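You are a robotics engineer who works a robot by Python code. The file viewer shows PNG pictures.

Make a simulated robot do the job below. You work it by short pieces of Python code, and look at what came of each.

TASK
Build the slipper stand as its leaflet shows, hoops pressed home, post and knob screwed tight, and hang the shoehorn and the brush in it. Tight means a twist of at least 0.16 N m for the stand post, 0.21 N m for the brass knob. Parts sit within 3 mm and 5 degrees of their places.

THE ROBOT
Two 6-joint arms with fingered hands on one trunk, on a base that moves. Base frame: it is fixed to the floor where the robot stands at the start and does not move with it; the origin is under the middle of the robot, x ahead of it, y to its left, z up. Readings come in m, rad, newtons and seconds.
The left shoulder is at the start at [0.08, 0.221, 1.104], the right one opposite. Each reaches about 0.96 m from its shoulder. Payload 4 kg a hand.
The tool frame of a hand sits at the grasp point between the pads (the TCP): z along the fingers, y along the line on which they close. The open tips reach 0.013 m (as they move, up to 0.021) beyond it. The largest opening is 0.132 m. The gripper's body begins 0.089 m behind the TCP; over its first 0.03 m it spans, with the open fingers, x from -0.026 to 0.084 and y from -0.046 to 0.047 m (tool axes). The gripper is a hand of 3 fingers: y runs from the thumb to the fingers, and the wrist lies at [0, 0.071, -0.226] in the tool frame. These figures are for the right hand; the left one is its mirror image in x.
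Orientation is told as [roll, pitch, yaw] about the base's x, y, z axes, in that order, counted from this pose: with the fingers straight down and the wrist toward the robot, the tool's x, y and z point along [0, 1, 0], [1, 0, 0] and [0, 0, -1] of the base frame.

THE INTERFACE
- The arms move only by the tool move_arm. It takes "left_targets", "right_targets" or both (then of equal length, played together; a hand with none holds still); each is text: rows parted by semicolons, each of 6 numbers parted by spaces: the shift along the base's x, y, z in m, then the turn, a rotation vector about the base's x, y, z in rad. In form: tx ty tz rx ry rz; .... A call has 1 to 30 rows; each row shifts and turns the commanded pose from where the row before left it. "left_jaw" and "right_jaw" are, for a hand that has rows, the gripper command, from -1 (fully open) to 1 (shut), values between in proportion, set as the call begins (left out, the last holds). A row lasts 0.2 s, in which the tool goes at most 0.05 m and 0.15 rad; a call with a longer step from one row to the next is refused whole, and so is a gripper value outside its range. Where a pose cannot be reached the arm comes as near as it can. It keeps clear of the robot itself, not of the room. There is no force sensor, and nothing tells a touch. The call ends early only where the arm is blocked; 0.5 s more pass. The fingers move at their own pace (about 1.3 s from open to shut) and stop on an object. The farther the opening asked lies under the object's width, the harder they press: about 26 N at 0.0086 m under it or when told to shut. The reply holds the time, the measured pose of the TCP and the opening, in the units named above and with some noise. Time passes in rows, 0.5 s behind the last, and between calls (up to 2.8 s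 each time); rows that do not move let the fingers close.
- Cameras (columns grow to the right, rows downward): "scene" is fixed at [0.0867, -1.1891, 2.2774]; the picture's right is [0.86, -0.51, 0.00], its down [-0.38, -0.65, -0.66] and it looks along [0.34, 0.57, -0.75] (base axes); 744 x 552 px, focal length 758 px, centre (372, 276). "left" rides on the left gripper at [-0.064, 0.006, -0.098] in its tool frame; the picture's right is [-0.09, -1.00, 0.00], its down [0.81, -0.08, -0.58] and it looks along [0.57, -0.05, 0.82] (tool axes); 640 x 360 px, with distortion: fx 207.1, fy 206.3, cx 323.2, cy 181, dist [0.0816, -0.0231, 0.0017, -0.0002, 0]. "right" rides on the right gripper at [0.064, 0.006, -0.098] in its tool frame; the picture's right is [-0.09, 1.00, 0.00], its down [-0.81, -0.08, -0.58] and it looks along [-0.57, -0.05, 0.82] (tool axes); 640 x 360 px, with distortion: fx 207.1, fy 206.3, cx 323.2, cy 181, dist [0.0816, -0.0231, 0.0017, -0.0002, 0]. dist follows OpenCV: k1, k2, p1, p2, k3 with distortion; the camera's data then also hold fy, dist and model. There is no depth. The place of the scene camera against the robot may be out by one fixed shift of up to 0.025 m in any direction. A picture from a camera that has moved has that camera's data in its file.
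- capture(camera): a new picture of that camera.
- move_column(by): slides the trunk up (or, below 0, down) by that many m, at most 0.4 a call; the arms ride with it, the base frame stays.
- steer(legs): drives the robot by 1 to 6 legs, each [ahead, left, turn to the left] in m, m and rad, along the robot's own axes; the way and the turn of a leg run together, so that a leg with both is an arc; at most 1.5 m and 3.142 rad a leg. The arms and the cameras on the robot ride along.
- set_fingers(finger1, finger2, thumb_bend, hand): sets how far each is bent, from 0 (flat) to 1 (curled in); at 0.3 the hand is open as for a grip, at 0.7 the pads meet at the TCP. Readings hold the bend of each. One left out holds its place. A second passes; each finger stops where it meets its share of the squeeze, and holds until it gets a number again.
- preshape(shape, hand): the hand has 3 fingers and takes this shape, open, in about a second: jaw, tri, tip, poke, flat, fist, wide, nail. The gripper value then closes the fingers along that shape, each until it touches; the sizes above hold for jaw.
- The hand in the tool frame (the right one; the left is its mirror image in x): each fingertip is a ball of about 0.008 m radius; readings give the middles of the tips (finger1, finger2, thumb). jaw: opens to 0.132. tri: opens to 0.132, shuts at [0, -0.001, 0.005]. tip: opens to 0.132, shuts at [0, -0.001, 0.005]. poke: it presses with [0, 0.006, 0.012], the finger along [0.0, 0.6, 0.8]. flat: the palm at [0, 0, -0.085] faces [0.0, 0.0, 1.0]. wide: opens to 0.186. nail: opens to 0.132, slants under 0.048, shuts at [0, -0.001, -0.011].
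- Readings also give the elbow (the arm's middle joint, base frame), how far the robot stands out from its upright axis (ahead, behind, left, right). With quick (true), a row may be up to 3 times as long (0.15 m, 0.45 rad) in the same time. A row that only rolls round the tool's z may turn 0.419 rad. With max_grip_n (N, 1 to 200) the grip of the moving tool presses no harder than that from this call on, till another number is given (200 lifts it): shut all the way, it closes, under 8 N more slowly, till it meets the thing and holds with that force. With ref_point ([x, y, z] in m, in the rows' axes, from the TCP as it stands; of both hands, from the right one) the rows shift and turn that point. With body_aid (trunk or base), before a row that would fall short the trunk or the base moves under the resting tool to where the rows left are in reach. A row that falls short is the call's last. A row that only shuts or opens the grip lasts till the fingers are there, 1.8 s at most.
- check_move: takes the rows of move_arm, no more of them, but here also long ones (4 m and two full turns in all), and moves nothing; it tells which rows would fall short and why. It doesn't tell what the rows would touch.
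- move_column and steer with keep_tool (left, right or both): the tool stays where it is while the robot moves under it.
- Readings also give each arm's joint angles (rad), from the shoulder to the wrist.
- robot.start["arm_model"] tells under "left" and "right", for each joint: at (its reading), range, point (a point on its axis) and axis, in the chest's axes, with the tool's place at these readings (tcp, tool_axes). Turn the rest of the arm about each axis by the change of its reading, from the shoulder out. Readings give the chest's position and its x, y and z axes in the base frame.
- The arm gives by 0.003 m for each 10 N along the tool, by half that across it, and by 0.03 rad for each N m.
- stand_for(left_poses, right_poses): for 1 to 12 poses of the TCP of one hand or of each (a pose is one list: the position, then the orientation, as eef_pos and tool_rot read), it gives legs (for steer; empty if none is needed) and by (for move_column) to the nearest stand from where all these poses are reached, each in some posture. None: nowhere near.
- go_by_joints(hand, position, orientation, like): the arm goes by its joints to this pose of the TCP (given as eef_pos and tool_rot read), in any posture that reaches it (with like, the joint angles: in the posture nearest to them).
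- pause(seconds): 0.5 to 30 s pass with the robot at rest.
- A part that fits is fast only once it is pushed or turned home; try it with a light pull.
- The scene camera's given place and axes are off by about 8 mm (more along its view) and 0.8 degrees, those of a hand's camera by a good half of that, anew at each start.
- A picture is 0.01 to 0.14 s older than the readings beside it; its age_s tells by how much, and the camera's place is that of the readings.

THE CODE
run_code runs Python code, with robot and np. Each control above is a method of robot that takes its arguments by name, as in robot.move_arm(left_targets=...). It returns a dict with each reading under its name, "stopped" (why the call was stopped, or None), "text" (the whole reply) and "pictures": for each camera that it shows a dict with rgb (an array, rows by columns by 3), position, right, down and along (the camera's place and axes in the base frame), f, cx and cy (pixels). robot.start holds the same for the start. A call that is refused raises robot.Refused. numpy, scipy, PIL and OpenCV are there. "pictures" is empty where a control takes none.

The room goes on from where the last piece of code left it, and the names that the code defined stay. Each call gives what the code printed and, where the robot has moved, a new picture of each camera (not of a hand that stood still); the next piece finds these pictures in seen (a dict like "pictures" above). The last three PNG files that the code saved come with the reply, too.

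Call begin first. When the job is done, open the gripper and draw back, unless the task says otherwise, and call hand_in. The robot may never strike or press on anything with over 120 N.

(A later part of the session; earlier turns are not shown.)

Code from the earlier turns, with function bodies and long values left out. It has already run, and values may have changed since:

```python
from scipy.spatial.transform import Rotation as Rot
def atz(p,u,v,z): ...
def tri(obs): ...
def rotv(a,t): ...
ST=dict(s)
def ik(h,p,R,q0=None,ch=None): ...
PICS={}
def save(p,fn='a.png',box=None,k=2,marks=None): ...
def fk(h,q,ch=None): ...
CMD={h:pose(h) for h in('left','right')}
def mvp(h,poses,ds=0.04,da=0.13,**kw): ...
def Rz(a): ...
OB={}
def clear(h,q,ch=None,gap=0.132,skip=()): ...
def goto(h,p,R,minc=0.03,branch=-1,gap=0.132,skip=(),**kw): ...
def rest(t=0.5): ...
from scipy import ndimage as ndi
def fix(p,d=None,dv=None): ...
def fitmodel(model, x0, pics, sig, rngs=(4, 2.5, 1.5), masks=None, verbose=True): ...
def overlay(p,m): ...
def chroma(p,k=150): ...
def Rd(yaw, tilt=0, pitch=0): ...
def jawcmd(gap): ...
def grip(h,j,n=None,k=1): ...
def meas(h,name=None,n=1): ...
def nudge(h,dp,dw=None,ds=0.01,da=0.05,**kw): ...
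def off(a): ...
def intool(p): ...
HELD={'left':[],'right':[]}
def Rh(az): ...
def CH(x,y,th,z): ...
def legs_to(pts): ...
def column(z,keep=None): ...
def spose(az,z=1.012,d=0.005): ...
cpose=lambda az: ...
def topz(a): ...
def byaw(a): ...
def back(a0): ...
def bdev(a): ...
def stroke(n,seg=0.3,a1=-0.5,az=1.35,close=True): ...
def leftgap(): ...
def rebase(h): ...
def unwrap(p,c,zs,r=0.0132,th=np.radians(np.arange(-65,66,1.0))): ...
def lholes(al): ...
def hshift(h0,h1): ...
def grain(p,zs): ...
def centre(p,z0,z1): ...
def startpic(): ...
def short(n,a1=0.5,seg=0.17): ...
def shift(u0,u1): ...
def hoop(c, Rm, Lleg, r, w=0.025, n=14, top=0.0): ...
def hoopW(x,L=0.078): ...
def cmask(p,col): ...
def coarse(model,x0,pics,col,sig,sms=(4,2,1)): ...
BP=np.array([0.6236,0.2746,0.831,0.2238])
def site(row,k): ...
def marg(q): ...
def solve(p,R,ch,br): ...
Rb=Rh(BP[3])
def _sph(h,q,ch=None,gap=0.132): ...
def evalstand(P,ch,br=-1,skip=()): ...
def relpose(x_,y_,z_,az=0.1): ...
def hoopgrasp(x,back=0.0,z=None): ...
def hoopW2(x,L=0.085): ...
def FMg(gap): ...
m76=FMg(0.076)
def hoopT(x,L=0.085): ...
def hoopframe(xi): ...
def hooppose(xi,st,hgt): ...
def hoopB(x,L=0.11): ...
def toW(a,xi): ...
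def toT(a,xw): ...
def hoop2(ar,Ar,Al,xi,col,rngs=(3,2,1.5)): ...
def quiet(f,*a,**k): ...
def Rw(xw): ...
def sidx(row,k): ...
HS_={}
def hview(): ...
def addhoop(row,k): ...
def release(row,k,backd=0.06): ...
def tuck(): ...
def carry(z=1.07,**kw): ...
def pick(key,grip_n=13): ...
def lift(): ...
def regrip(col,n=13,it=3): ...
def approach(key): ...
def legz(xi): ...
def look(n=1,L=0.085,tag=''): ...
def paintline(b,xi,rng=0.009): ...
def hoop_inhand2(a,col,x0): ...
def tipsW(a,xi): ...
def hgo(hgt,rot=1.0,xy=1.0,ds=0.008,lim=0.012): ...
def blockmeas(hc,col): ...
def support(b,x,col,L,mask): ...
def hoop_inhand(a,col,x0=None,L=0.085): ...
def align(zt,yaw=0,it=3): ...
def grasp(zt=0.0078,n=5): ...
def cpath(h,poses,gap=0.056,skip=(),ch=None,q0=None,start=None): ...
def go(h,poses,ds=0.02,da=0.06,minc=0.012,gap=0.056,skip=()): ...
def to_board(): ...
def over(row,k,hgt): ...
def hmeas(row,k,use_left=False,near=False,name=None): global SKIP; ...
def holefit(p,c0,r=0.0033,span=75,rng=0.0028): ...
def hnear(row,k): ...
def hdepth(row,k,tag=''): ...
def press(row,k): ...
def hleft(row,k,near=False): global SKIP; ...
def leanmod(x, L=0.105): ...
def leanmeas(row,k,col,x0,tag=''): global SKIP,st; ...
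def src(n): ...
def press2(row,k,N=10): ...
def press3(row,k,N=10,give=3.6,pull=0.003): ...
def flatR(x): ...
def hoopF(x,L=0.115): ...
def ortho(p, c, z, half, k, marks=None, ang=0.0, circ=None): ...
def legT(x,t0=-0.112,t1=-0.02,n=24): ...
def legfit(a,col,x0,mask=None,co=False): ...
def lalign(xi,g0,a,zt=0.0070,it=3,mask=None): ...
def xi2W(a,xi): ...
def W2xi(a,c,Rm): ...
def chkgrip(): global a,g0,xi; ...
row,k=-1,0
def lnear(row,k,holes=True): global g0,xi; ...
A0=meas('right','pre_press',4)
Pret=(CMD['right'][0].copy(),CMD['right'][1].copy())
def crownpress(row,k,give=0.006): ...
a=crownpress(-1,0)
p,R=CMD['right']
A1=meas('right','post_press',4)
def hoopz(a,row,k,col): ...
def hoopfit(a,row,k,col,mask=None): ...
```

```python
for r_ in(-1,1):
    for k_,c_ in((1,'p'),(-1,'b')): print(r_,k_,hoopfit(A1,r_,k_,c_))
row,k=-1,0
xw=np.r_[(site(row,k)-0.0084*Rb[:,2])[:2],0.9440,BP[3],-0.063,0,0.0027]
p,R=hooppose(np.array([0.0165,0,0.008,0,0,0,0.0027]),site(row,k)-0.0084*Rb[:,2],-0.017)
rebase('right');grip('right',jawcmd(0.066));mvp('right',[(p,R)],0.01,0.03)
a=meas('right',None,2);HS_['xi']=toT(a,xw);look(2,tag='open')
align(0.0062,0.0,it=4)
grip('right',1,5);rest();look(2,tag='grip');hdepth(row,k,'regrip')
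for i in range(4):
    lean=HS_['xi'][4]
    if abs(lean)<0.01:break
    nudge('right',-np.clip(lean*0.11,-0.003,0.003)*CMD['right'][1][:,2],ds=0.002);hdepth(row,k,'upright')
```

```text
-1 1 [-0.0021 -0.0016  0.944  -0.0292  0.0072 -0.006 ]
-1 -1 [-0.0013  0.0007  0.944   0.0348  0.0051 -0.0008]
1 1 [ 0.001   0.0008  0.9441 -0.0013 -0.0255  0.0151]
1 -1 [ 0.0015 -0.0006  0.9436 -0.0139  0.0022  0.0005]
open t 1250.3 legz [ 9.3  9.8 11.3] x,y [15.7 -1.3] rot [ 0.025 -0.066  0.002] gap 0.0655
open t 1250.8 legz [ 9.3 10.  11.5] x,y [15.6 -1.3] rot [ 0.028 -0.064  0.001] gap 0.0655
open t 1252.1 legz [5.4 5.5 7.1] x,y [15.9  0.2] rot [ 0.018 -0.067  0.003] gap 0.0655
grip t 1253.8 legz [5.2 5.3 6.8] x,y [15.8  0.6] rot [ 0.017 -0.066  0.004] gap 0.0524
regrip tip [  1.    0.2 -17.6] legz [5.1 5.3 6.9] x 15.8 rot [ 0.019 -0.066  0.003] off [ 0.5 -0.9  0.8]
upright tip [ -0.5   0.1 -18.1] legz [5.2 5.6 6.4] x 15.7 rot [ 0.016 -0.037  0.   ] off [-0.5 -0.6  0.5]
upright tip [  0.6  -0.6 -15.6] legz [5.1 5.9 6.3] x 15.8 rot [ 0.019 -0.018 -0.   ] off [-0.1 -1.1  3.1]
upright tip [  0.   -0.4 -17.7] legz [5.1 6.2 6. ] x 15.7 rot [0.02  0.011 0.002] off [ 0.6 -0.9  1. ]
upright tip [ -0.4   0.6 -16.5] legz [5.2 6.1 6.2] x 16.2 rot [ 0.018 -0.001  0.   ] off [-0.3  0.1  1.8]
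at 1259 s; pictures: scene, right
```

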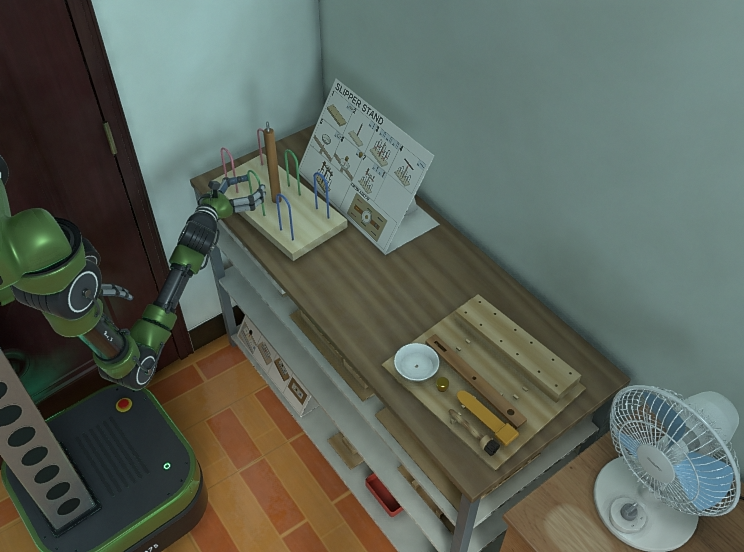

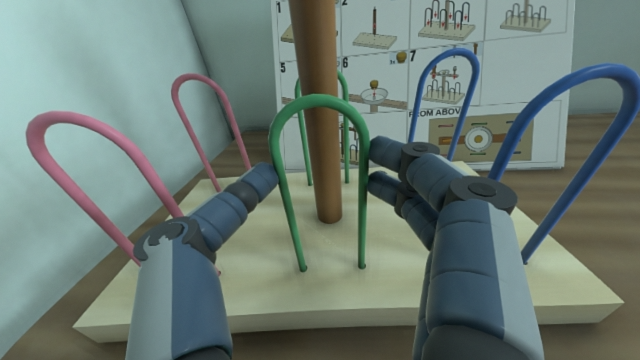

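```python
nudge('right',[0,0,0.003],ds=0.001);hdepth(row,k,'loose?');nudge('right',[0,0,0.004],ds=0.002);d,o,x_=hdepth(row,k,'loose?')
nudge('right',[0,0,-0.0160-d],ds=0.002);hdepth(row,k,'down')
press3(row,k,10,3.8,0.0045);hview()
```

```text
loose? tip [  0.7   0.6 -14.7] legz [5.3 6.  5.9] x 15.7 rot [0.013 0.003 0.003] off [1.3 0.1 1. ]
loose? tip [  0.3  -0.4 -10.9] legz [5.6 5.8 5.8] x 15.9 rot [0.003 0.001 0.003] off [ 0.8 -1.   0.7]
down tip [  0.8  -0.9 -15.2] legz [5.2 6.1 6.2] x 15.7 rot [ 0.019 -0.004  0.002] off [ 1.  -1.1  1.6]
seat tip [  0.6  -1.1 -15.1] legz [5.3 5.9 6. ] x 15.7 rot [ 0.013 -0.002  0.002] off [ 1.  -1.1  1.7]
press tip [ -1.   -0.6 -17.9] legz [5.4 6.  5.9] x 15.7 rot [0.011 0.003 0.003] off [-0.2 -1.1  0.2]
press tip [ -0.7  -0.3 -16.1] legz [5.5 5.6 5.6] x 16.3 rot [0.002 0.002 0.004] off [-0.1 -0.9  2.8]
press tip [ -0.9   0.1 -15.6] legz [6.1 6.  5.8] x 16.6 rot [-0.003  0.006  0.004] off [-0.4 -0.7  4.3]
press tip [  0.1  -0.6 -16.9] legz [6.1 6.4 6.1] x 17.0 rot [0.004 0.01  0.003] off [ 0.6 -1.2  3.8]
press tip [  0.6   0.1 -16.1] legz [6.2 6.2 6. ] x 17.5 rot [-0.001  0.01   0.003] off [ 0.8 -0.7  5.4]
relax tip [  0.    0.6 -16.5] legz [5.8 6.  5.9] x 16.8 rot [0.003 0.007 0.004] off [ 0.7 -0.   1.8]
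pull tip [ -0.2   0.  -17.1] legz [5.5 5.6 5.6] x 15.5 rot [0.003 0.    0.003] off [ 0.7 -0.4 -2. ]
back tip [ -0.6   0.3 -16.7] legz [6.  6.3 6.1] x 16.7 rot [0.003 0.007 0.004] off [-0.2 -0.6  2.1]
at 1274 s; pictures: scene, a.png
```

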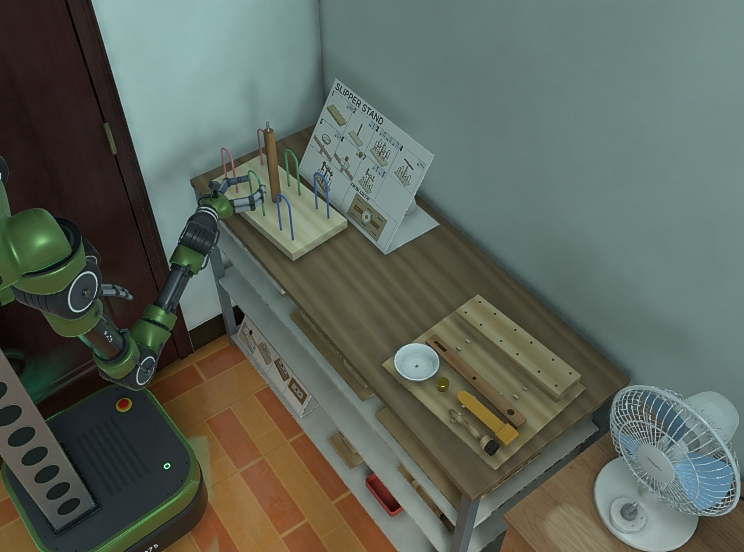

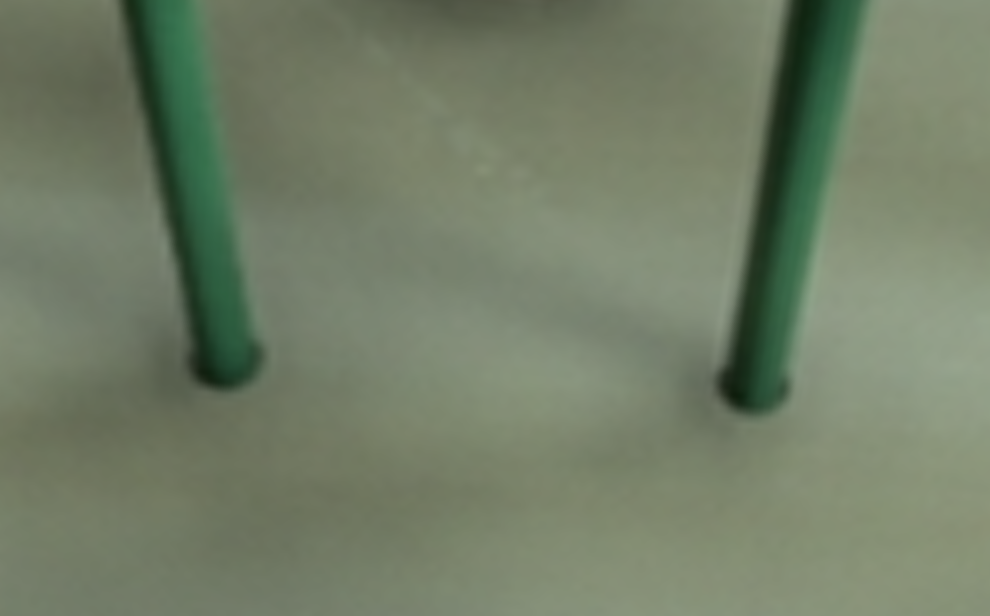

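```python
release(row,k,0.03)
A2=meas('right','all6',3)
for r_ in(-1,1):
    for k_,c_ in((1,'p'),(0,'g'),(-1,'b')):
        try: print(r_,k_,hoopfit(A2,r_,k_,c_))
        except Exception as e: print(r_,k_,e)
p,R=CMD['right'];pc,Rc=relpose(0.63,-0.2,1.06,0.05)
go('right',[(p+[0,0,0.125],R),(pc,Rc)],0.035,0.1,gap=0.078)
```

```text
standing [-0.0007 -0.0005  0.9434] [ 0.2281  0.0039 -0.0016]
-1 1 [-0.0006 -0.0019  0.944  -0.0325  0.0076 -0.0068]
-1 0 [ 0.001  -0.0003  0.9436  0.0017 -0.0014 -0.0008]
-1 -1 [0.0006 0.0001 0.944  0.0276 0.0111 0.0044]
1 1 [ 0.0017  0.      0.9441 -0.0046 -0.0265  0.0123]
1 0 [ 0.001  -0.      0.9438 -0.0021 -0.0193 -0.0005]
1 -1 [ 0.0018 -0.0005  0.9437 -0.0089 -0.0014 -0.0029]
at 1280 s; pictures: scene, right
```

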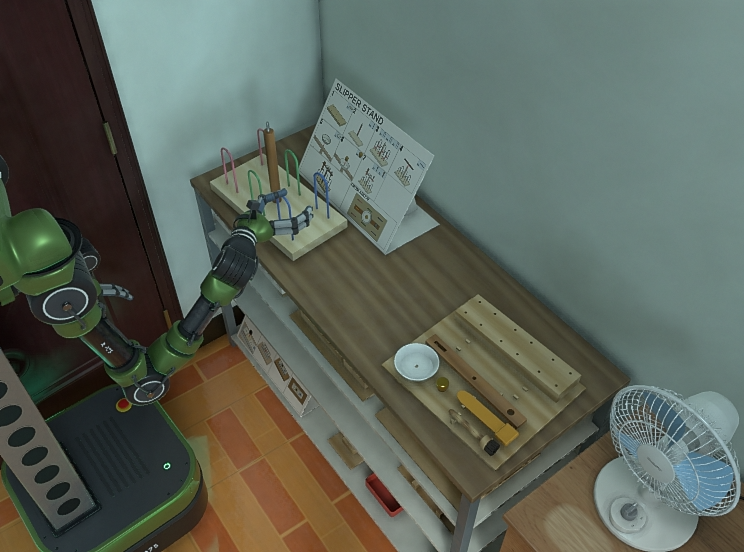

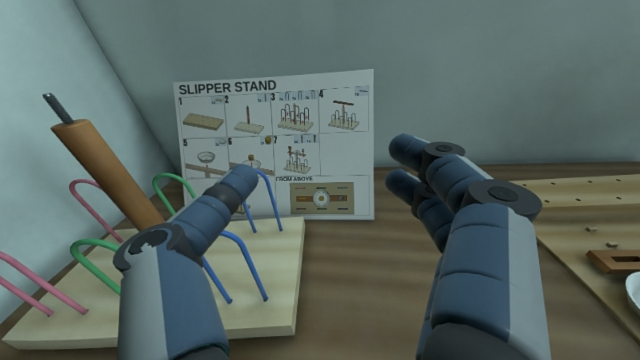

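```python
HELD['right']=[]
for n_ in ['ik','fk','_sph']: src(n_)
print(OB['post'],OB['leaf'],OB['door'],OB['wallL'])
PT=np.array([BP[0],BP[1],1.11])
def sol2(p,R,ch,h='right',seeds=None):
    for sd in seeds or ([0,0.5,0,1.0,0,-1.6,0],[0,0.5,0,1.0,0,-1.6,2.3],[0,0.5,0,1.0,0,-1.6,-2.3],[0,0.2,0,1.5,1.2,-1.2,0.3]):
        q,e=ik(h,p,R,sd,ch)
        if e<1e-3 and q[5]<0:return q
for bx,by,bt in [(-0.09,0.088,0.18),(-0.05,0.1,0.18),(0.0,0.1,0.18),(0.05,0.1,0.18),(0.0,0.05,0.5),(-0.05,0.05,0.5)]:
    ch=CH(bx,by,bt,1.585);o=[]
    for yaw in np.radians(np.arange(-180,180,30))+0.22:
        q=sol2(PT,Rd(yaw),ch);o.append('  -- ' if q is None else '%5.2f'%marg(q))
    print(bx,by,bt,*o)
```

```text
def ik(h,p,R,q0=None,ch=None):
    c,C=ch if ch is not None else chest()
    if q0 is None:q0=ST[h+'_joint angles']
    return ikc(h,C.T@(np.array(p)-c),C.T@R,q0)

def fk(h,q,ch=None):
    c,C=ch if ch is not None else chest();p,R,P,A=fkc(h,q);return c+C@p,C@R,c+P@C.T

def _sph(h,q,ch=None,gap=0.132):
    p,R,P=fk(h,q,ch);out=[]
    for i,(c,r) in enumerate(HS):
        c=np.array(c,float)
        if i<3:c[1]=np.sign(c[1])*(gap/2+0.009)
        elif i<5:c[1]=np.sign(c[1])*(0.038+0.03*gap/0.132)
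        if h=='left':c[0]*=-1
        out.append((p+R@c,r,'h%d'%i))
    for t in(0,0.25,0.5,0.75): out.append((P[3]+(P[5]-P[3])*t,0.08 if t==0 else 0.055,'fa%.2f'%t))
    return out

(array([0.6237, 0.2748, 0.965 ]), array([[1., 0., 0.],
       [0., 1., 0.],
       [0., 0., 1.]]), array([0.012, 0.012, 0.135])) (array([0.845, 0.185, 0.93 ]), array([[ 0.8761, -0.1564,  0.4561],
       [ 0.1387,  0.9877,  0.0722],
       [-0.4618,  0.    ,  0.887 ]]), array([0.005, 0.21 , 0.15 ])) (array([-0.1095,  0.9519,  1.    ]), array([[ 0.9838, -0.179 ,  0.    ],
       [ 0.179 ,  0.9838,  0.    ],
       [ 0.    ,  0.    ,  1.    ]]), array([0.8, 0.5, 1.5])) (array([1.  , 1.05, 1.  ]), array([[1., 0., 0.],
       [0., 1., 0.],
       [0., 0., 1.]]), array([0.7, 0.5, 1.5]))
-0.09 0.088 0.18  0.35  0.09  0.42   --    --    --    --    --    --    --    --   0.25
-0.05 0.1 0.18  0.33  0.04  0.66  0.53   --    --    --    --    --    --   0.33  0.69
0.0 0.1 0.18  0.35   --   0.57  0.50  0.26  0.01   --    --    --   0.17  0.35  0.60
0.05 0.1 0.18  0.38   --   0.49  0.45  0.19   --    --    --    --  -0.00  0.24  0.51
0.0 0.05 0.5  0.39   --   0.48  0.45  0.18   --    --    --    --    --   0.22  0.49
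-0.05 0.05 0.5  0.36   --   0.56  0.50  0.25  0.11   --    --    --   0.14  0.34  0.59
at 1280 s; pictures: none, as the robot has not moved
```

```python
RD=Rd(np.pi+0.22);print(RD.round(2))
T_={'bar':[0.7787,-0.4825,0.828],'dish':[0.6788,-0.3803,0.825],'knob':[0.6988,-0.4592,0.828],'horn':[0.752,-0.62,0.828],'brush':[0.70,-0.63,0.828]}
for bx,by,bt in [(0.14,-0.22,0.18),(0.1,-0.22,0.18),(0.1,-0.3,0.18),(0.05,-0.27,0.18)]:
  for cz in (1.38,1.45):
    ch=CH(bx,by,bt,cz);o=[]
    for n_,p in T_.items():
        ms=[sol2(np.array(p)+[0,0,dz],RD,ch) for dz in(0,0.12)];o.append(n_+' '+'/'.join('--' if q is None else '%.2f'%marg(q) for q in ms))
    q=sol2(np.array(T_['bar']),RD,ch)
    print(bx,by,cz,*o,None if q is None else q.round(2),sep='  ')
```

```text
[[ 0.22 -0.98  0.  ]
 [-0.98 -0.22  0.  ]
 [ 0.    0.   -1.  ]]
0.14  -0.22  1.38  bar 0.28/0.19  dish 0.01/--  knob 0.23/0.15  horn 0.58/0.44  brush 0.55/0.43  [ 0.34  0.21  0.    1.56  0.27 -1.13  2.72]
0.14  -0.22  1.45  bar 0.34/0.24  dish 0.04/-0.00  knob 0.29/0.20  horn 0.66/0.52  brush 0.55/0.57  [ 0.34  0.21  0.    1.35  0.3  -0.93  2.66]
0.1  -0.22  1.38  bar 0.28/0.19  dish 0.02/--  knob 0.23/0.15  horn 0.57/0.43  brush 0.61/0.46  [ 0.33  0.32  0.    1.41  0.27 -1.08  2.72]
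0.1  -0.22  1.45  bar 0.35/0.24  dish 0.05/0.00  knob 0.28/0.19  horn 0.68/0.51  brush 0.65/0.54  [ 0.33  0.33  0.    1.19  0.31 -0.88  2.65]
0.1  -0.3  1.38  bar 0.10/0.05  dish --/--  knob 0.02/--  horn 0.40/0.29  brush 0.44/0.32  [ 0.17  0.31  0.    1.43  0.15 -1.06  2.9 ]
0.1  -0.3  1.45  bar 0.14/0.07  dish --/--  knob 0.05/0.01  horn 0.49/0.35  brush 0.53/0.39  [ 0.17  0.32  0.    1.21  0.18 -0.85  2.86]
0.05  -0.27  1.38  bar 0.18/0.11  dish --/--  knob 0.11/0.05  horn 0.46/0.34  brush 0.49/0.36  [ 0.23  0.46  0.    1.2   0.2  -0.99  2.82]
0.05  -0.27  1.45  bar 0.24/0.14  dish --/--  knob 0.15/0.08  horn 0.57/0.41  brush 0.58/0.43  [ 0.23  0.49  0.    0.94  0.24 -0.77  2.76]
at 1280 s; pictures: none, as the robot has not moved
```

```python
OB.pop('hoops',None);OB['block']=(np.array([0.905,-0.43,0.828]),Rz(0.22),np.array([0.05,0.18,0.015]))
ST2=(0.12,-0.18)
column(1.45);legs_to([ST2])
goto('right',np.array([0.7787,-0.4825,0.96]),RD,gap=0.078)
B1=meas('right','bar1',3)
mvp('right',[(np.array([0.7787,-0.4825,0.885]),RD)],0.02);B2=meas('right','bar2',3)
save(B1,'a.png',k=2);save(B2,'b.png',k=2)
```

```text
base [0.1093, -0.1877, 0.163] [0.651, 0.29, 0.293, 0.346]
at 1294 s; pictures: scene, right, left, a.png, b.png
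```

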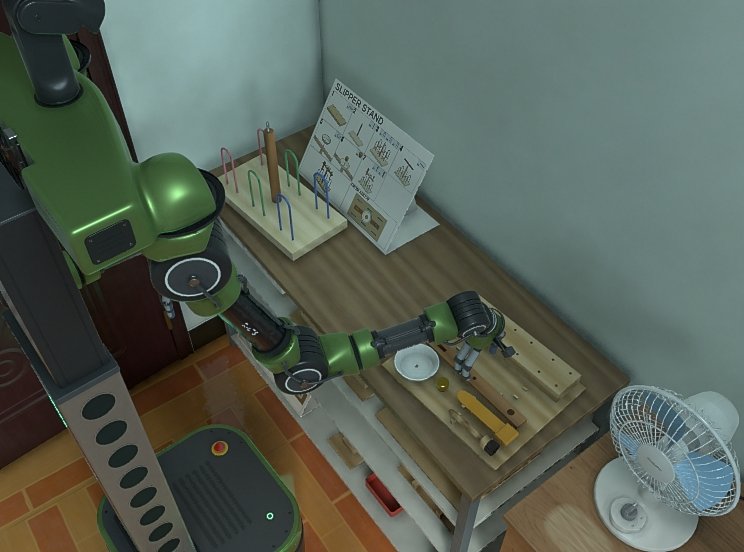

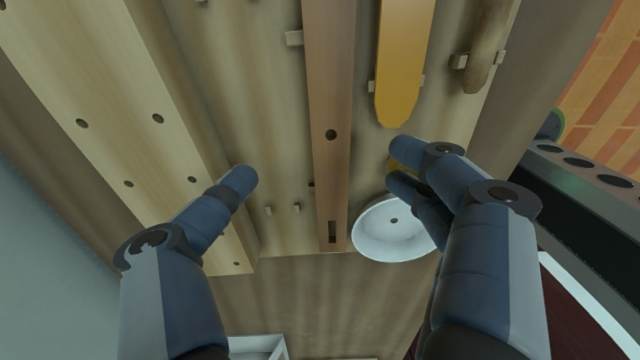

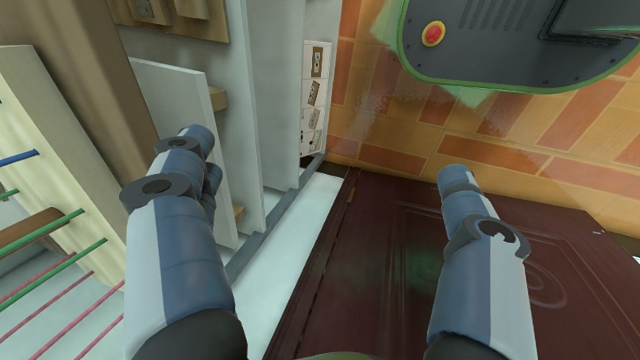

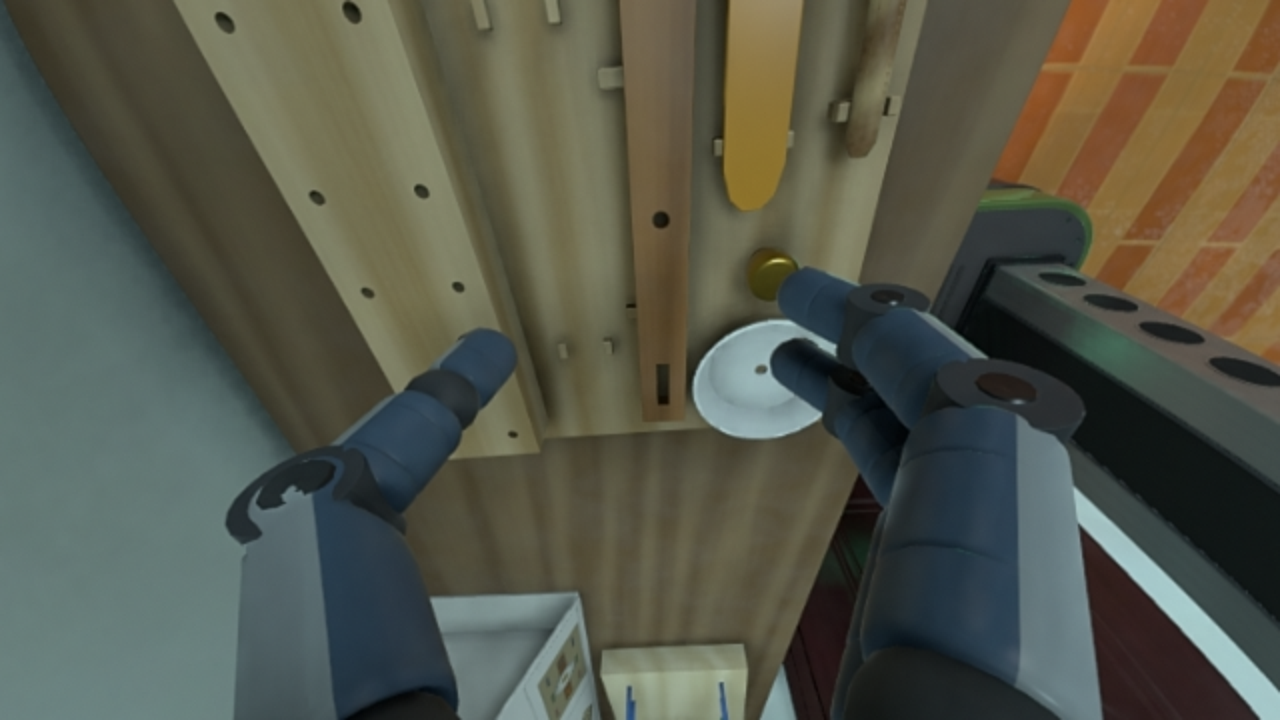

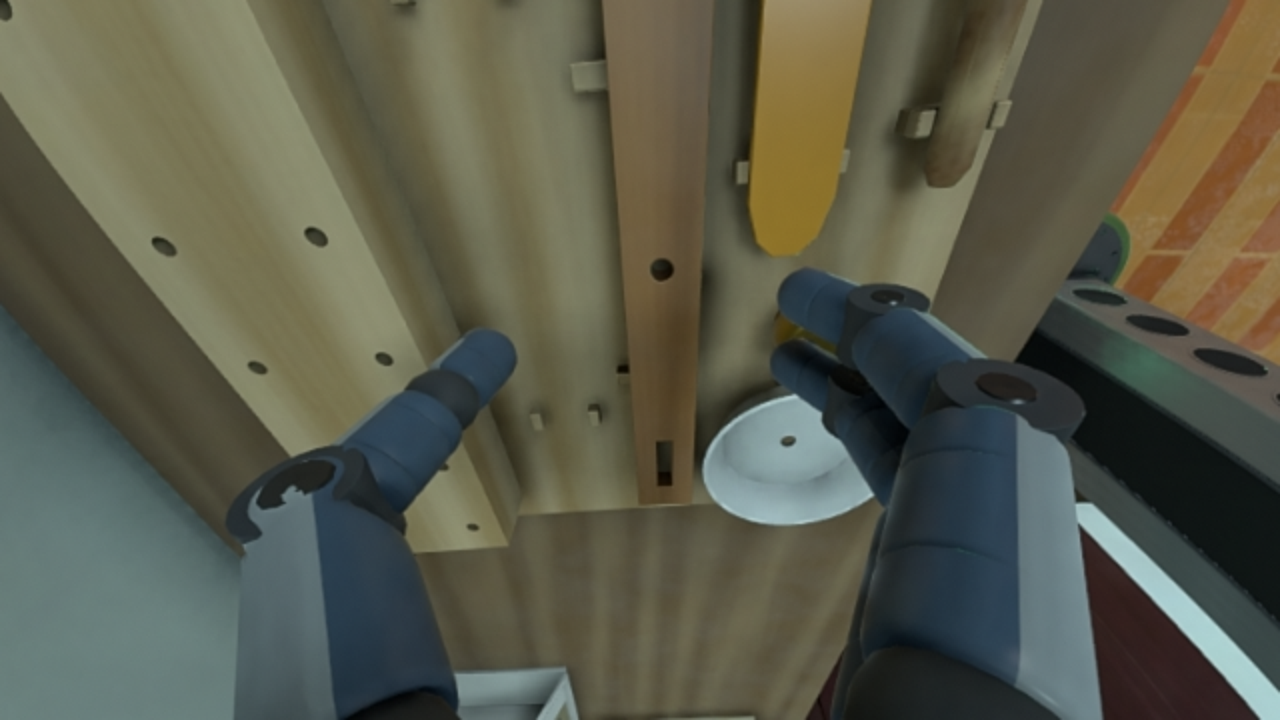

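```python
def seg(a_,b_,n=14):
    a_,b_=np.array(a_,float),np.array(b_,float);t=np.linspace(0,1,n)[:,None];T=(b_-a_)/np.linalg.norm(b_-a_)
    return (a_+t*(b_-a_),np.tile(T,(n,1)),1e-6)
def circ(c,r,Rm=np.eye(3),n=16,a0=0,a1=2*np.pi):
    th=np.linspace(a0,a1,n,endpoint=False)[:,None];e1,e2=Rm[:,0],Rm[:,1]
    return (np.array(c)+r*(np.cos(th)*e1+np.sin(th)*e2),-np.sin(th)*e1+np.cos(th)*e2,1e-6)
def barR(x): return Rz(x[3])@rotv([0,1,0],x[4])@rotv([1,0,0],x[5])
def barM(x,d,parts='echs'):
    # d: half width, centre hole r, brush hole r, brush hole y, slot y0,y1, slot half width, half length
    R=barR(x);c=np.array(x[:3]);P=lambda u,v:c+R@[u,v,0];m=[]
    if 'e' in parts: m+=[seg(P(s_*d[0],-0.12),P(s_*d[0],0.12),30) for s_ in(1,-1)]
    if 'c' in parts: m+=[circ(c,d[1],R)]
    if 'h' in parts: m+=[circ(P(0,d[3]),d[2],R)]
    if 's' in parts: m+=[seg(P(s_*d[6],d[4]+0.003),P(s_*d[6],d[5]-0.003),6) for s_ in(1,-1)]+[seg(P(-0.003,y_),P(0.003,y_),3) for y_ in d[4:6]]+[seg(P(-0.012,s_*d[7]),P(0.012,s_*d[7]),5) for s_ in(1,-1)]
    return m
g2=fix(PICS['gf2']);b1,b2=fix(B1),fix(B2)
print(tri([(b1,330.3,109.7),(b2,330.8,134.7),(g2,379,129)]))
for uv in [(1064,85),(1066,112),(1215,38),(1217,7),(1275,55),(525,378),(487,425)]:
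    X=atz(g2,uv[0]/2,uv[1]/2,0.827);print(uv,(Rz(0.22).T@(X-[0.7787,-0.4825,0.827])*1000).round(1))
```

```text
(array([ 0.7688, -0.4829,  0.8283]), [0.0004, 0.0003, 0.0002])
(1064, 85) [-8.3 99.3  0. ]
(1066, 112) [ 0.  99.3  0. ]
(1215, 38) [  2.1 136.6   0. ]
(1217, 7) [ -6.2 137.    0. ]
(1275, 55) [ 16.6 153.    0. ]
(525, 378) [ -14.7 -113.5    0. ]
(487, 425) [  -2.8 -149.4    0. ]
at 1294 s; pictures: none, as the robot has not moved
```

```python
pics=[b1,b2,g2,fix(PICS['gf1']),fix(PICS['gf3'])]
x0=[0.7688,-0.4829,0.8283,0.17,0,0,0.017,0.0045,0.008,-0.113,0.099,0.137,0.0042,0.15]
sg=[0.002,0.002,0.002,0.03,0.005,0.005,0.002,0.001,0.001,0.003,0.003,0.003,0.001,0.004]
xb=fitmodel(lambda x:barM(x[:6],x[6:]),x0,pics,sg,rngs=(4,3,2,1.5),masks=[m76]*5);print(xb)
BD=xb[6:].copy();XB=xb[:6].copy()
save(b2,'a.png',k=2,marks=overlay(b2,barM(XB,BD)));save(g2,'b.png',k=2,marks=overlay(g2,barM(XB,BD)))
```

```text
n 830 med 0.32294678081886946
[ 0.7691 -0.4828  0.8271  0.1708 -0.0206  0.0032  0.0159  0.0046  0.008  -0.1153  0.0969  0.1331  0.0046  0.15  ]
at 1294 s; pictures: a.png, b.png
```

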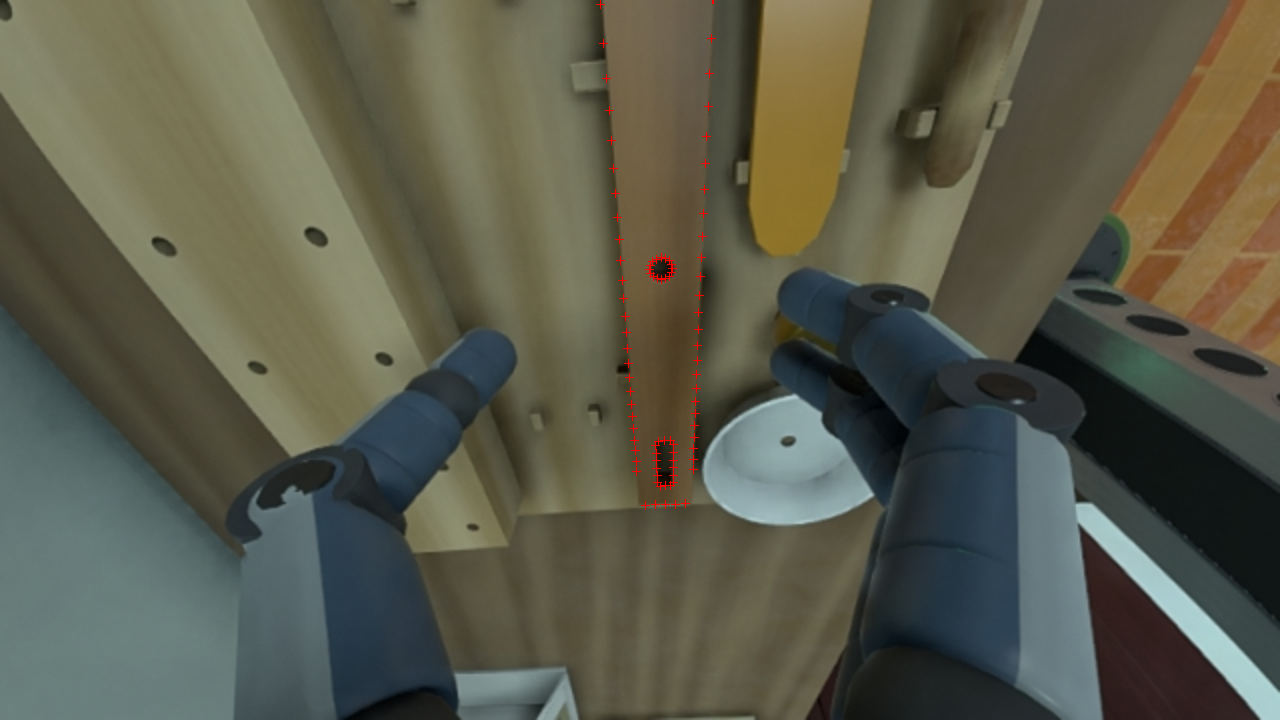

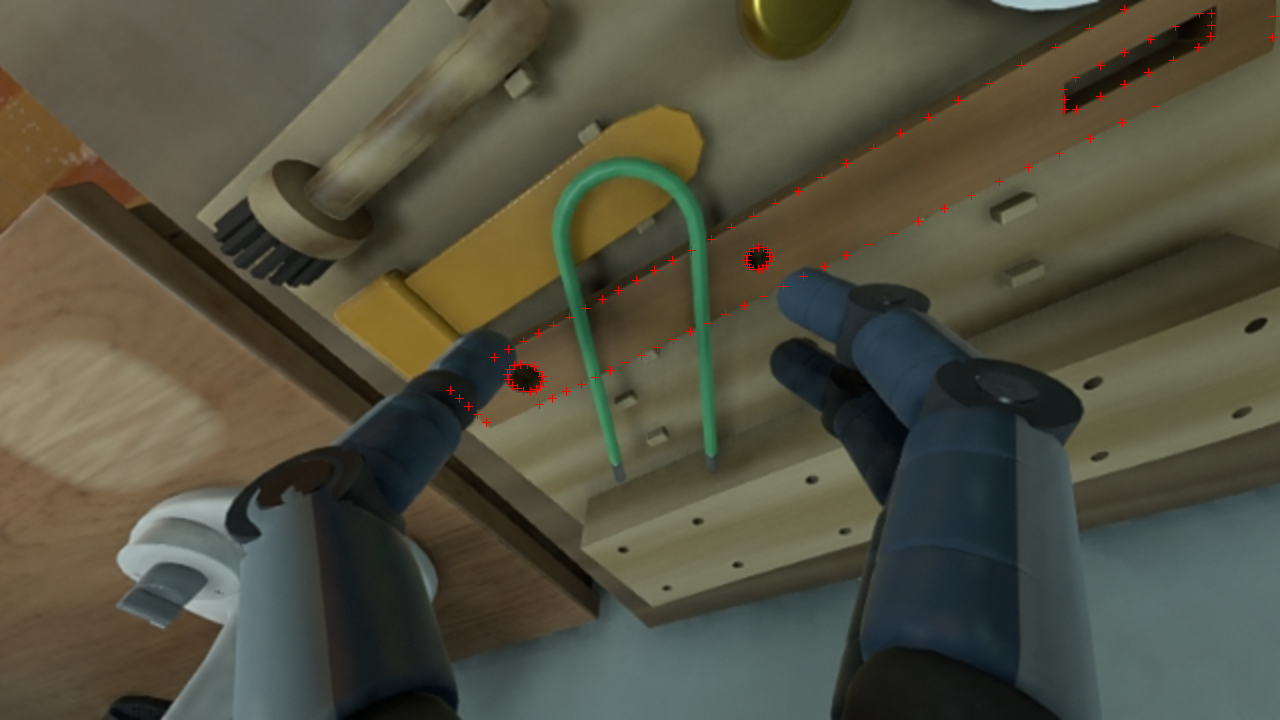

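```python
RB0=Rd(np.pi).T   # bar axes in the tool frame when held as planned
def barT(xi,parts='ecs'):
    R=RB0@barR([0,0,0,*xi[3:6]]);c=np.array(xi[:3]);d=BD;P=lambda u,v:c+R@[u,v,0];m=[]
    if 'e' in parts: m+=[seg(P(s_*d[0],-0.06),P(s_*d[0],0.14),40) for s_ in(1,-1)]
    if 'c' in parts: m+=[circ(c,d[1],R,20)]
    if 's' in parts: m+=[seg(P(s_*d[6],d[4]+0.003),P(s_*d[6],d[5]-0.003),6) for s_ in(1,-1)]+[seg(P(-0.003,y_),P(0.003,y_),3) for y_ in d[4:6]]+[seg(P(-0.012,d[7]),P(0.012,d[7]),5)]
    return m
def barW2T(a,xw): return np.r_[a['tR'].T@(xw[:3]-a['tp']),Rot.from_matrix(RB0.T@a['tR'].T@barR(xw)).as_euler('ZYX')]
def barT2W(a,xi): return np.r_[a['tp']+a['tR']@xi[:3],Rot.from_matrix(a['tR']@RB0@barR([0,0,0,*xi[3:6]])).as_euler('ZYX')]
def fmask(a):
    im=np.asarray(a['rgb'],float)+6;l_=np.log(im);m=((l_[...,2]-l_[...,0])>0.25)&(im.mean(-1)<150)
    return ndi.binary_dilation(m,iterations=3).astype(np.uint8)
def barfit(a,xi,sg=(0.002,0.002,0.002,0.02,0.01,0.02),rngs=(3,2,1.5)):
    x=fitmodel(barT,xi,[intool(a)],sg,rngs=rngs,masks=[fmask(a)],verbose=False);print('bar in hand',(x[:3]*1000).round(1),x[3:].round(3),'gap',ST['right_finger_gap']);return x
XB[4:6]=0
Rg=Rd(np.pi+XB[3]);pg=XB[:3]-Rg@np.array([0.006,0,-0.001])
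grip('right',jawcmd(0.042));rebase('right')
mvp('right',[(pg+[0,0,0.022],Rg)],0.012)
a=meas('right',None,2);xi=barW2T(a,XB);print(xi);xi=barfit(a,xi);save(a,k=2,marks=overlay(intool(a),barT(xi)))
```

```text
[ 0.0038 -0.0003  0.0213 -0.002   0.0002  0.0042]
bar in hand [ 4.6  0.9 20.9] [-0.006 -0.003  0.008] gap 0.0417
at 1298 s; pictures: scene, right, a.png
```

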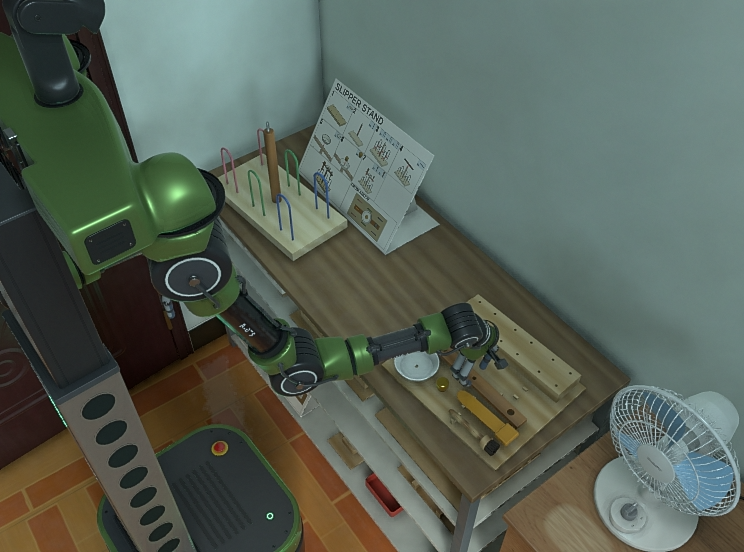

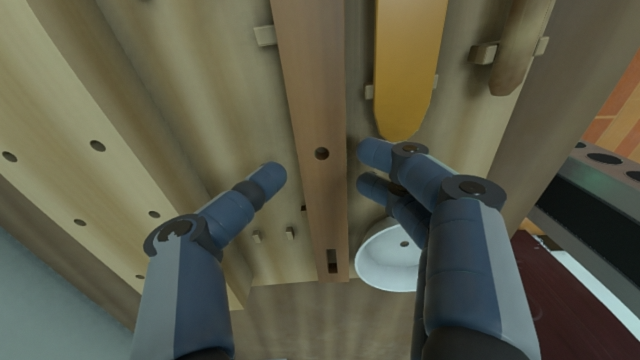

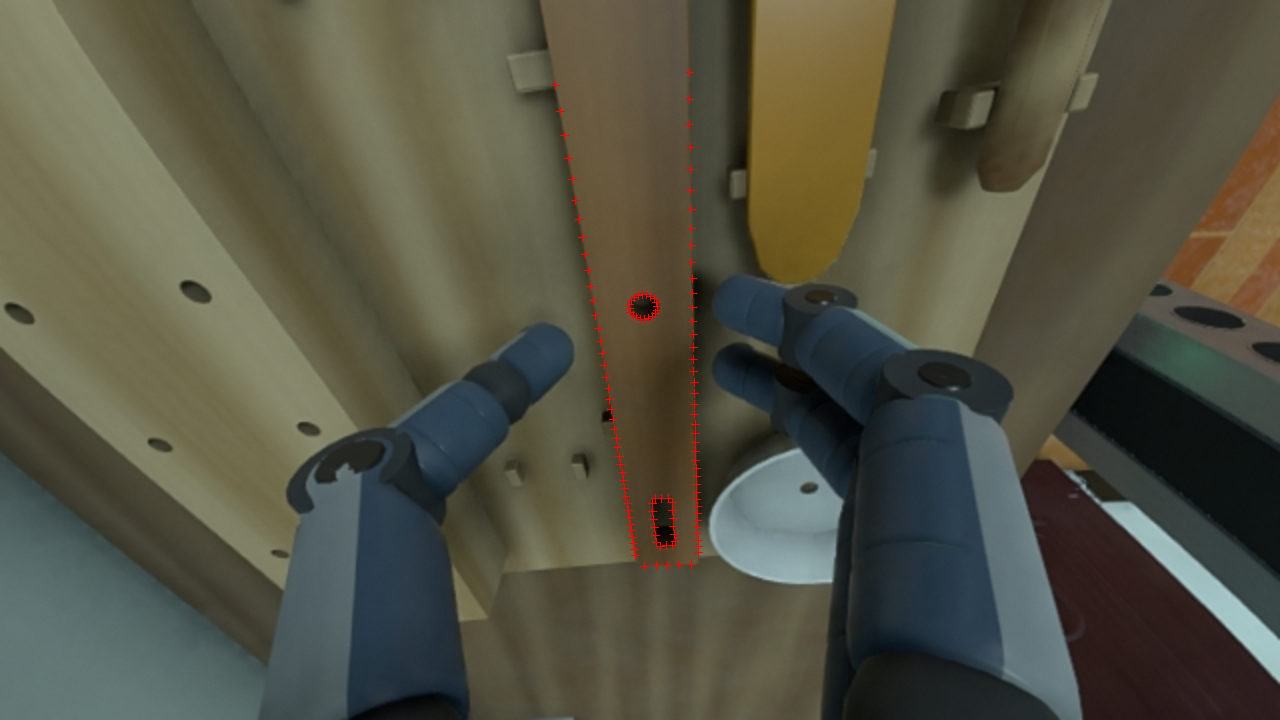

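```python
d=xi[:3]-[0.005,0.0003,-0.0003];nudge('right',a['tR']@d,ds=0.006);xi[:3]-=d
a=meas('right',None,2);xi=barfit(a,xi)
if abs(xi[2])<0.0017:
    grip('right',1,15);a=meas('right',None,2);xi=barfit(a,xi)
    for dz in(0.005,0.015):
        nudge('right',[0,0,dz],ds=0.004);a=meas('right',None,2);xi=barfit(a,xi)
save(a,k=2,marks=overlay(intool(a),barT(xi)))
```

```text
bar in hand [ 3.1  0.4 -1.4] [-0.005  0.     0.005] gap 0.0417
bar in hand [ 3.4  2.1 -2.1] [-0.004 -0.039  0.009] gap 0.0302
bar in hand [ 3.4  2.1 -2.1] [-0.004 -0.041  0.009] gap 0.0302
bar in hand [ 3.5  1.6 -1.7] [-0.003 -0.038  0.013] gap 0.0297
at 1305 s; pictures: scene, right, a.png
```

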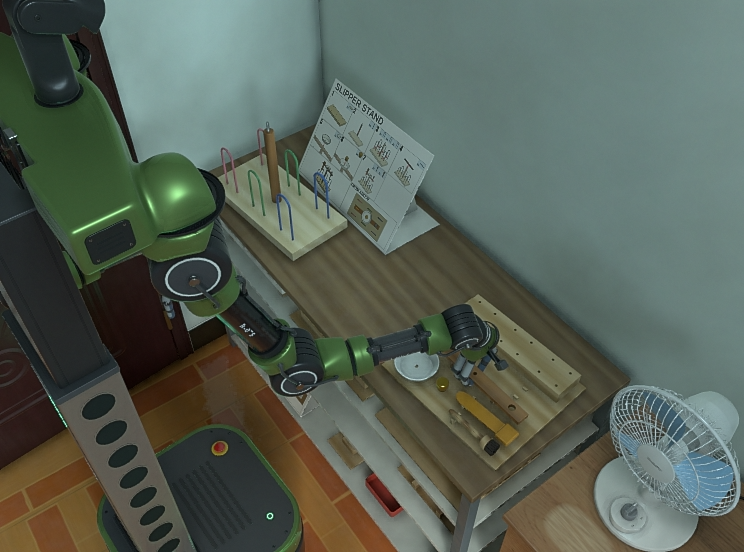

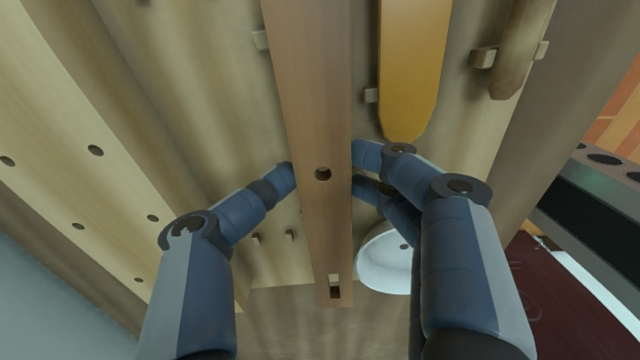

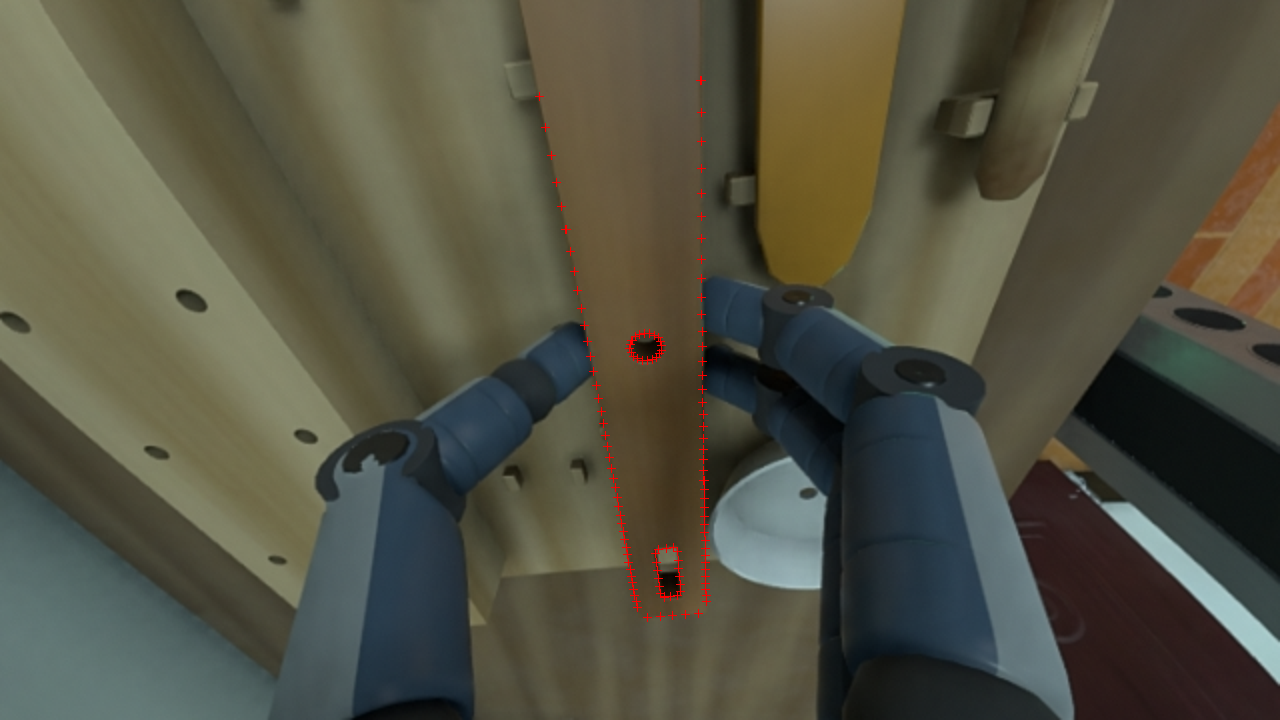

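```python
HELD['right']=[((x_,0,0.004),0.017) for x_ in(-0.14,-0.1,-0.06,0.07,0.11,0.145)]
PC=np.array([0.6237,0.2748,0.0])
def barpose(xi,ztop,dxy=(0,0),yaw=None):
    R=Rz(BP[3] if yaw is None else yaw)@(RB0@barR([0,0,0,*xi[3:6]])).T;return PC+[dxy[0],dxy[1],ztop]-R@xi[:3],R
nudge('right',[0,0,0.14],ds=0.025)
for S_ in [(-0.05,0.1),(-0.03,0.1),(0,0.1)]:
    ch=CH(*S_,0.17,1.585);print(S_,[None if q is None else q.round(2) for q in (sol2(*barpose(xi,z_),ch) for z_ in(1.15,1.123,1.083))])
print(ST['right_joint angles'],CMD['right'][0])
```

```text
(-0.05, 0.1) [array([-0.47,  0.74,  0.  ,  1.06, -0.28, -1.2 , -2.71]), array([-0.47,  0.73,  0.  ,  1.  , -0.29, -1.13, -2.69]), array([-0.47,  0.73,  0.  ,  0.88, -0.3 , -1.02, -2.65])]
(-0.03, 0.1) [array([-0.49,  0.69,  0.  ,  1.16, -0.28, -1.25, -2.71]), array([-0.49,  0.67,  0.  ,  1.1 , -0.29, -1.18, -2.68]), array([-0.49,  0.67,  0.  ,  1.  , -0.31, -1.08, -2.65])]
(0, 0.1) [array([-0.52,  0.61,  0.  ,  1.29, -0.3 , -1.31, -2.69]), array([-0.52,  0.6 ,  0.  ,  1.23, -0.3 , -1.25, -2.67]), array([-0.52,  0.59,  0.  ,  1.14, -0.32, -1.14, -2.64])]
[0.365, 0.316, 0.0, 1.686, 0.243, -1.342, 2.791] [ 0.7675 -0.4768  0.9869]
at 1306 s; pictures: scene, right
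```

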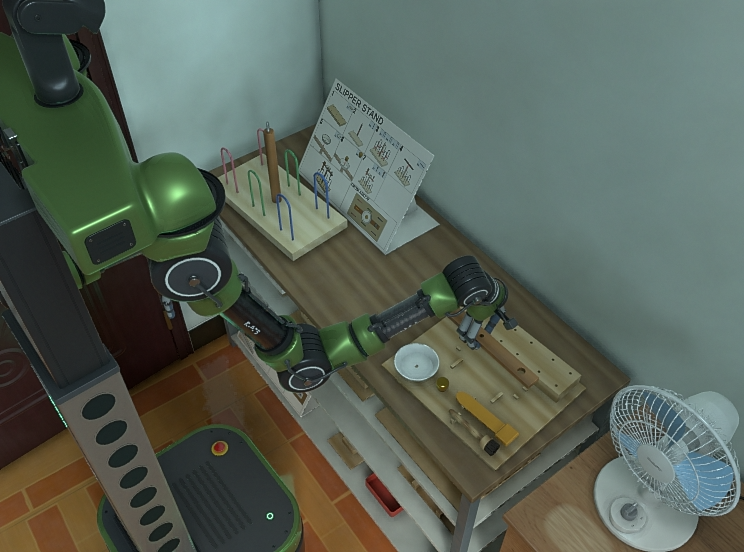

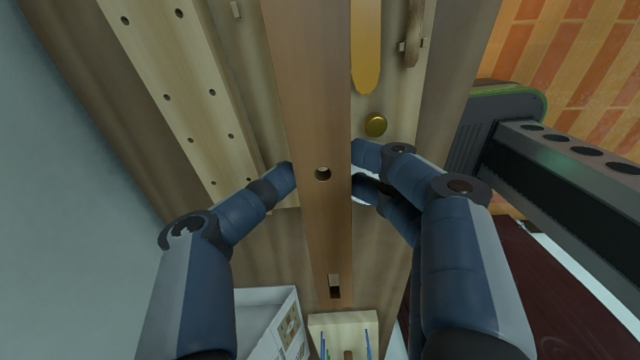

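```python
column(1.585)
bx,by,bt=ST['robot x, y, heading']
Rc=Rz(bt-0.17)@barpose(xi,1.15)[1];pc=np.array([bx,by,0])+Rz(bt)@np.array([0.66,0.03,1.15])
q1=sol2(pc,Rc,None);q0=np.array(ST['right_joint angles']);print(q0,q1,ST['chest position'])
for t in np.linspace(0,1,13):
    q=q0+(q1-q0)*t;pp,RR,_=fk('right',q);print(round(t,2),pp.round(3),'g in tool',(RR.T@[0,0,-1]).round(2),clear('right',q,None,0.03))
```

```text
[ 0.365  0.316  0.     1.684  0.243 -1.342  2.791] [-0.4599  0.5929  0.      1.3354 -0.26   -1.32   -2.7601] [0.1144, -0.1903, 1.5833]
0.0 [ 0.767 -0.481  1.121] g in tool [-0.  0.  1.] (0.147, 'held', 'fan')
0.08 [ 0.794 -0.492  1.129] g in tool [-0.31 -0.08  0.95] (0.173, 'held', 'fan')
0.17 [ 0.834 -0.487  1.15 ] g in tool [-0.53 -0.26  0.8 ] (0.139, 'held', 'wallB')
0.25 [ 0.879 -0.459  1.179] g in tool [-0.61 -0.5   0.61] (0.08, 'held', 'wallB')
0.33 [ 0.918 -0.405  1.207] g in tool [-0.52 -0.74  0.42] (0.056, 'held', 'wallB')
0.42 [ 0.941 -0.331  1.228] g in tool [-0.3  -0.91  0.28] (0.071, 'held', 'wallB')
0.5 [ 0.943 -0.247  1.237] g in tool [-0.   -0.97  0.24] (0.095, 'held', 'wallB')
0.58 [ 0.923 -0.167  1.232] g in tool [ 0.3  -0.91  0.29] (0.052, 'held', 'wallB')
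0.67 [ 0.886 -0.102  1.215] g in tool [ 0.51 -0.74  0.43] (0.047, 'held', 'wallB')
0.75 [ 0.841 -0.059  1.192] g in tool [ 0.59 -0.51  0.62] (0.081, 'held', 'wallB')
0.83 [ 0.799 -0.041  1.168] g in tool [ 0.51 -0.28  0.81] (0.145, 'held', 'wallB')
0.92 [ 0.769 -0.042  1.153] g in tool [ 0.29 -0.11  0.95] (0.161, 'held', 'leaf')
1.0 [ 0.756 -0.051  1.15 ] g in tool [-0.01 -0.04  1.  ] (0.162, 'held', 'hoop1-1')
at 1309 s; pictures: scene, right, left
```

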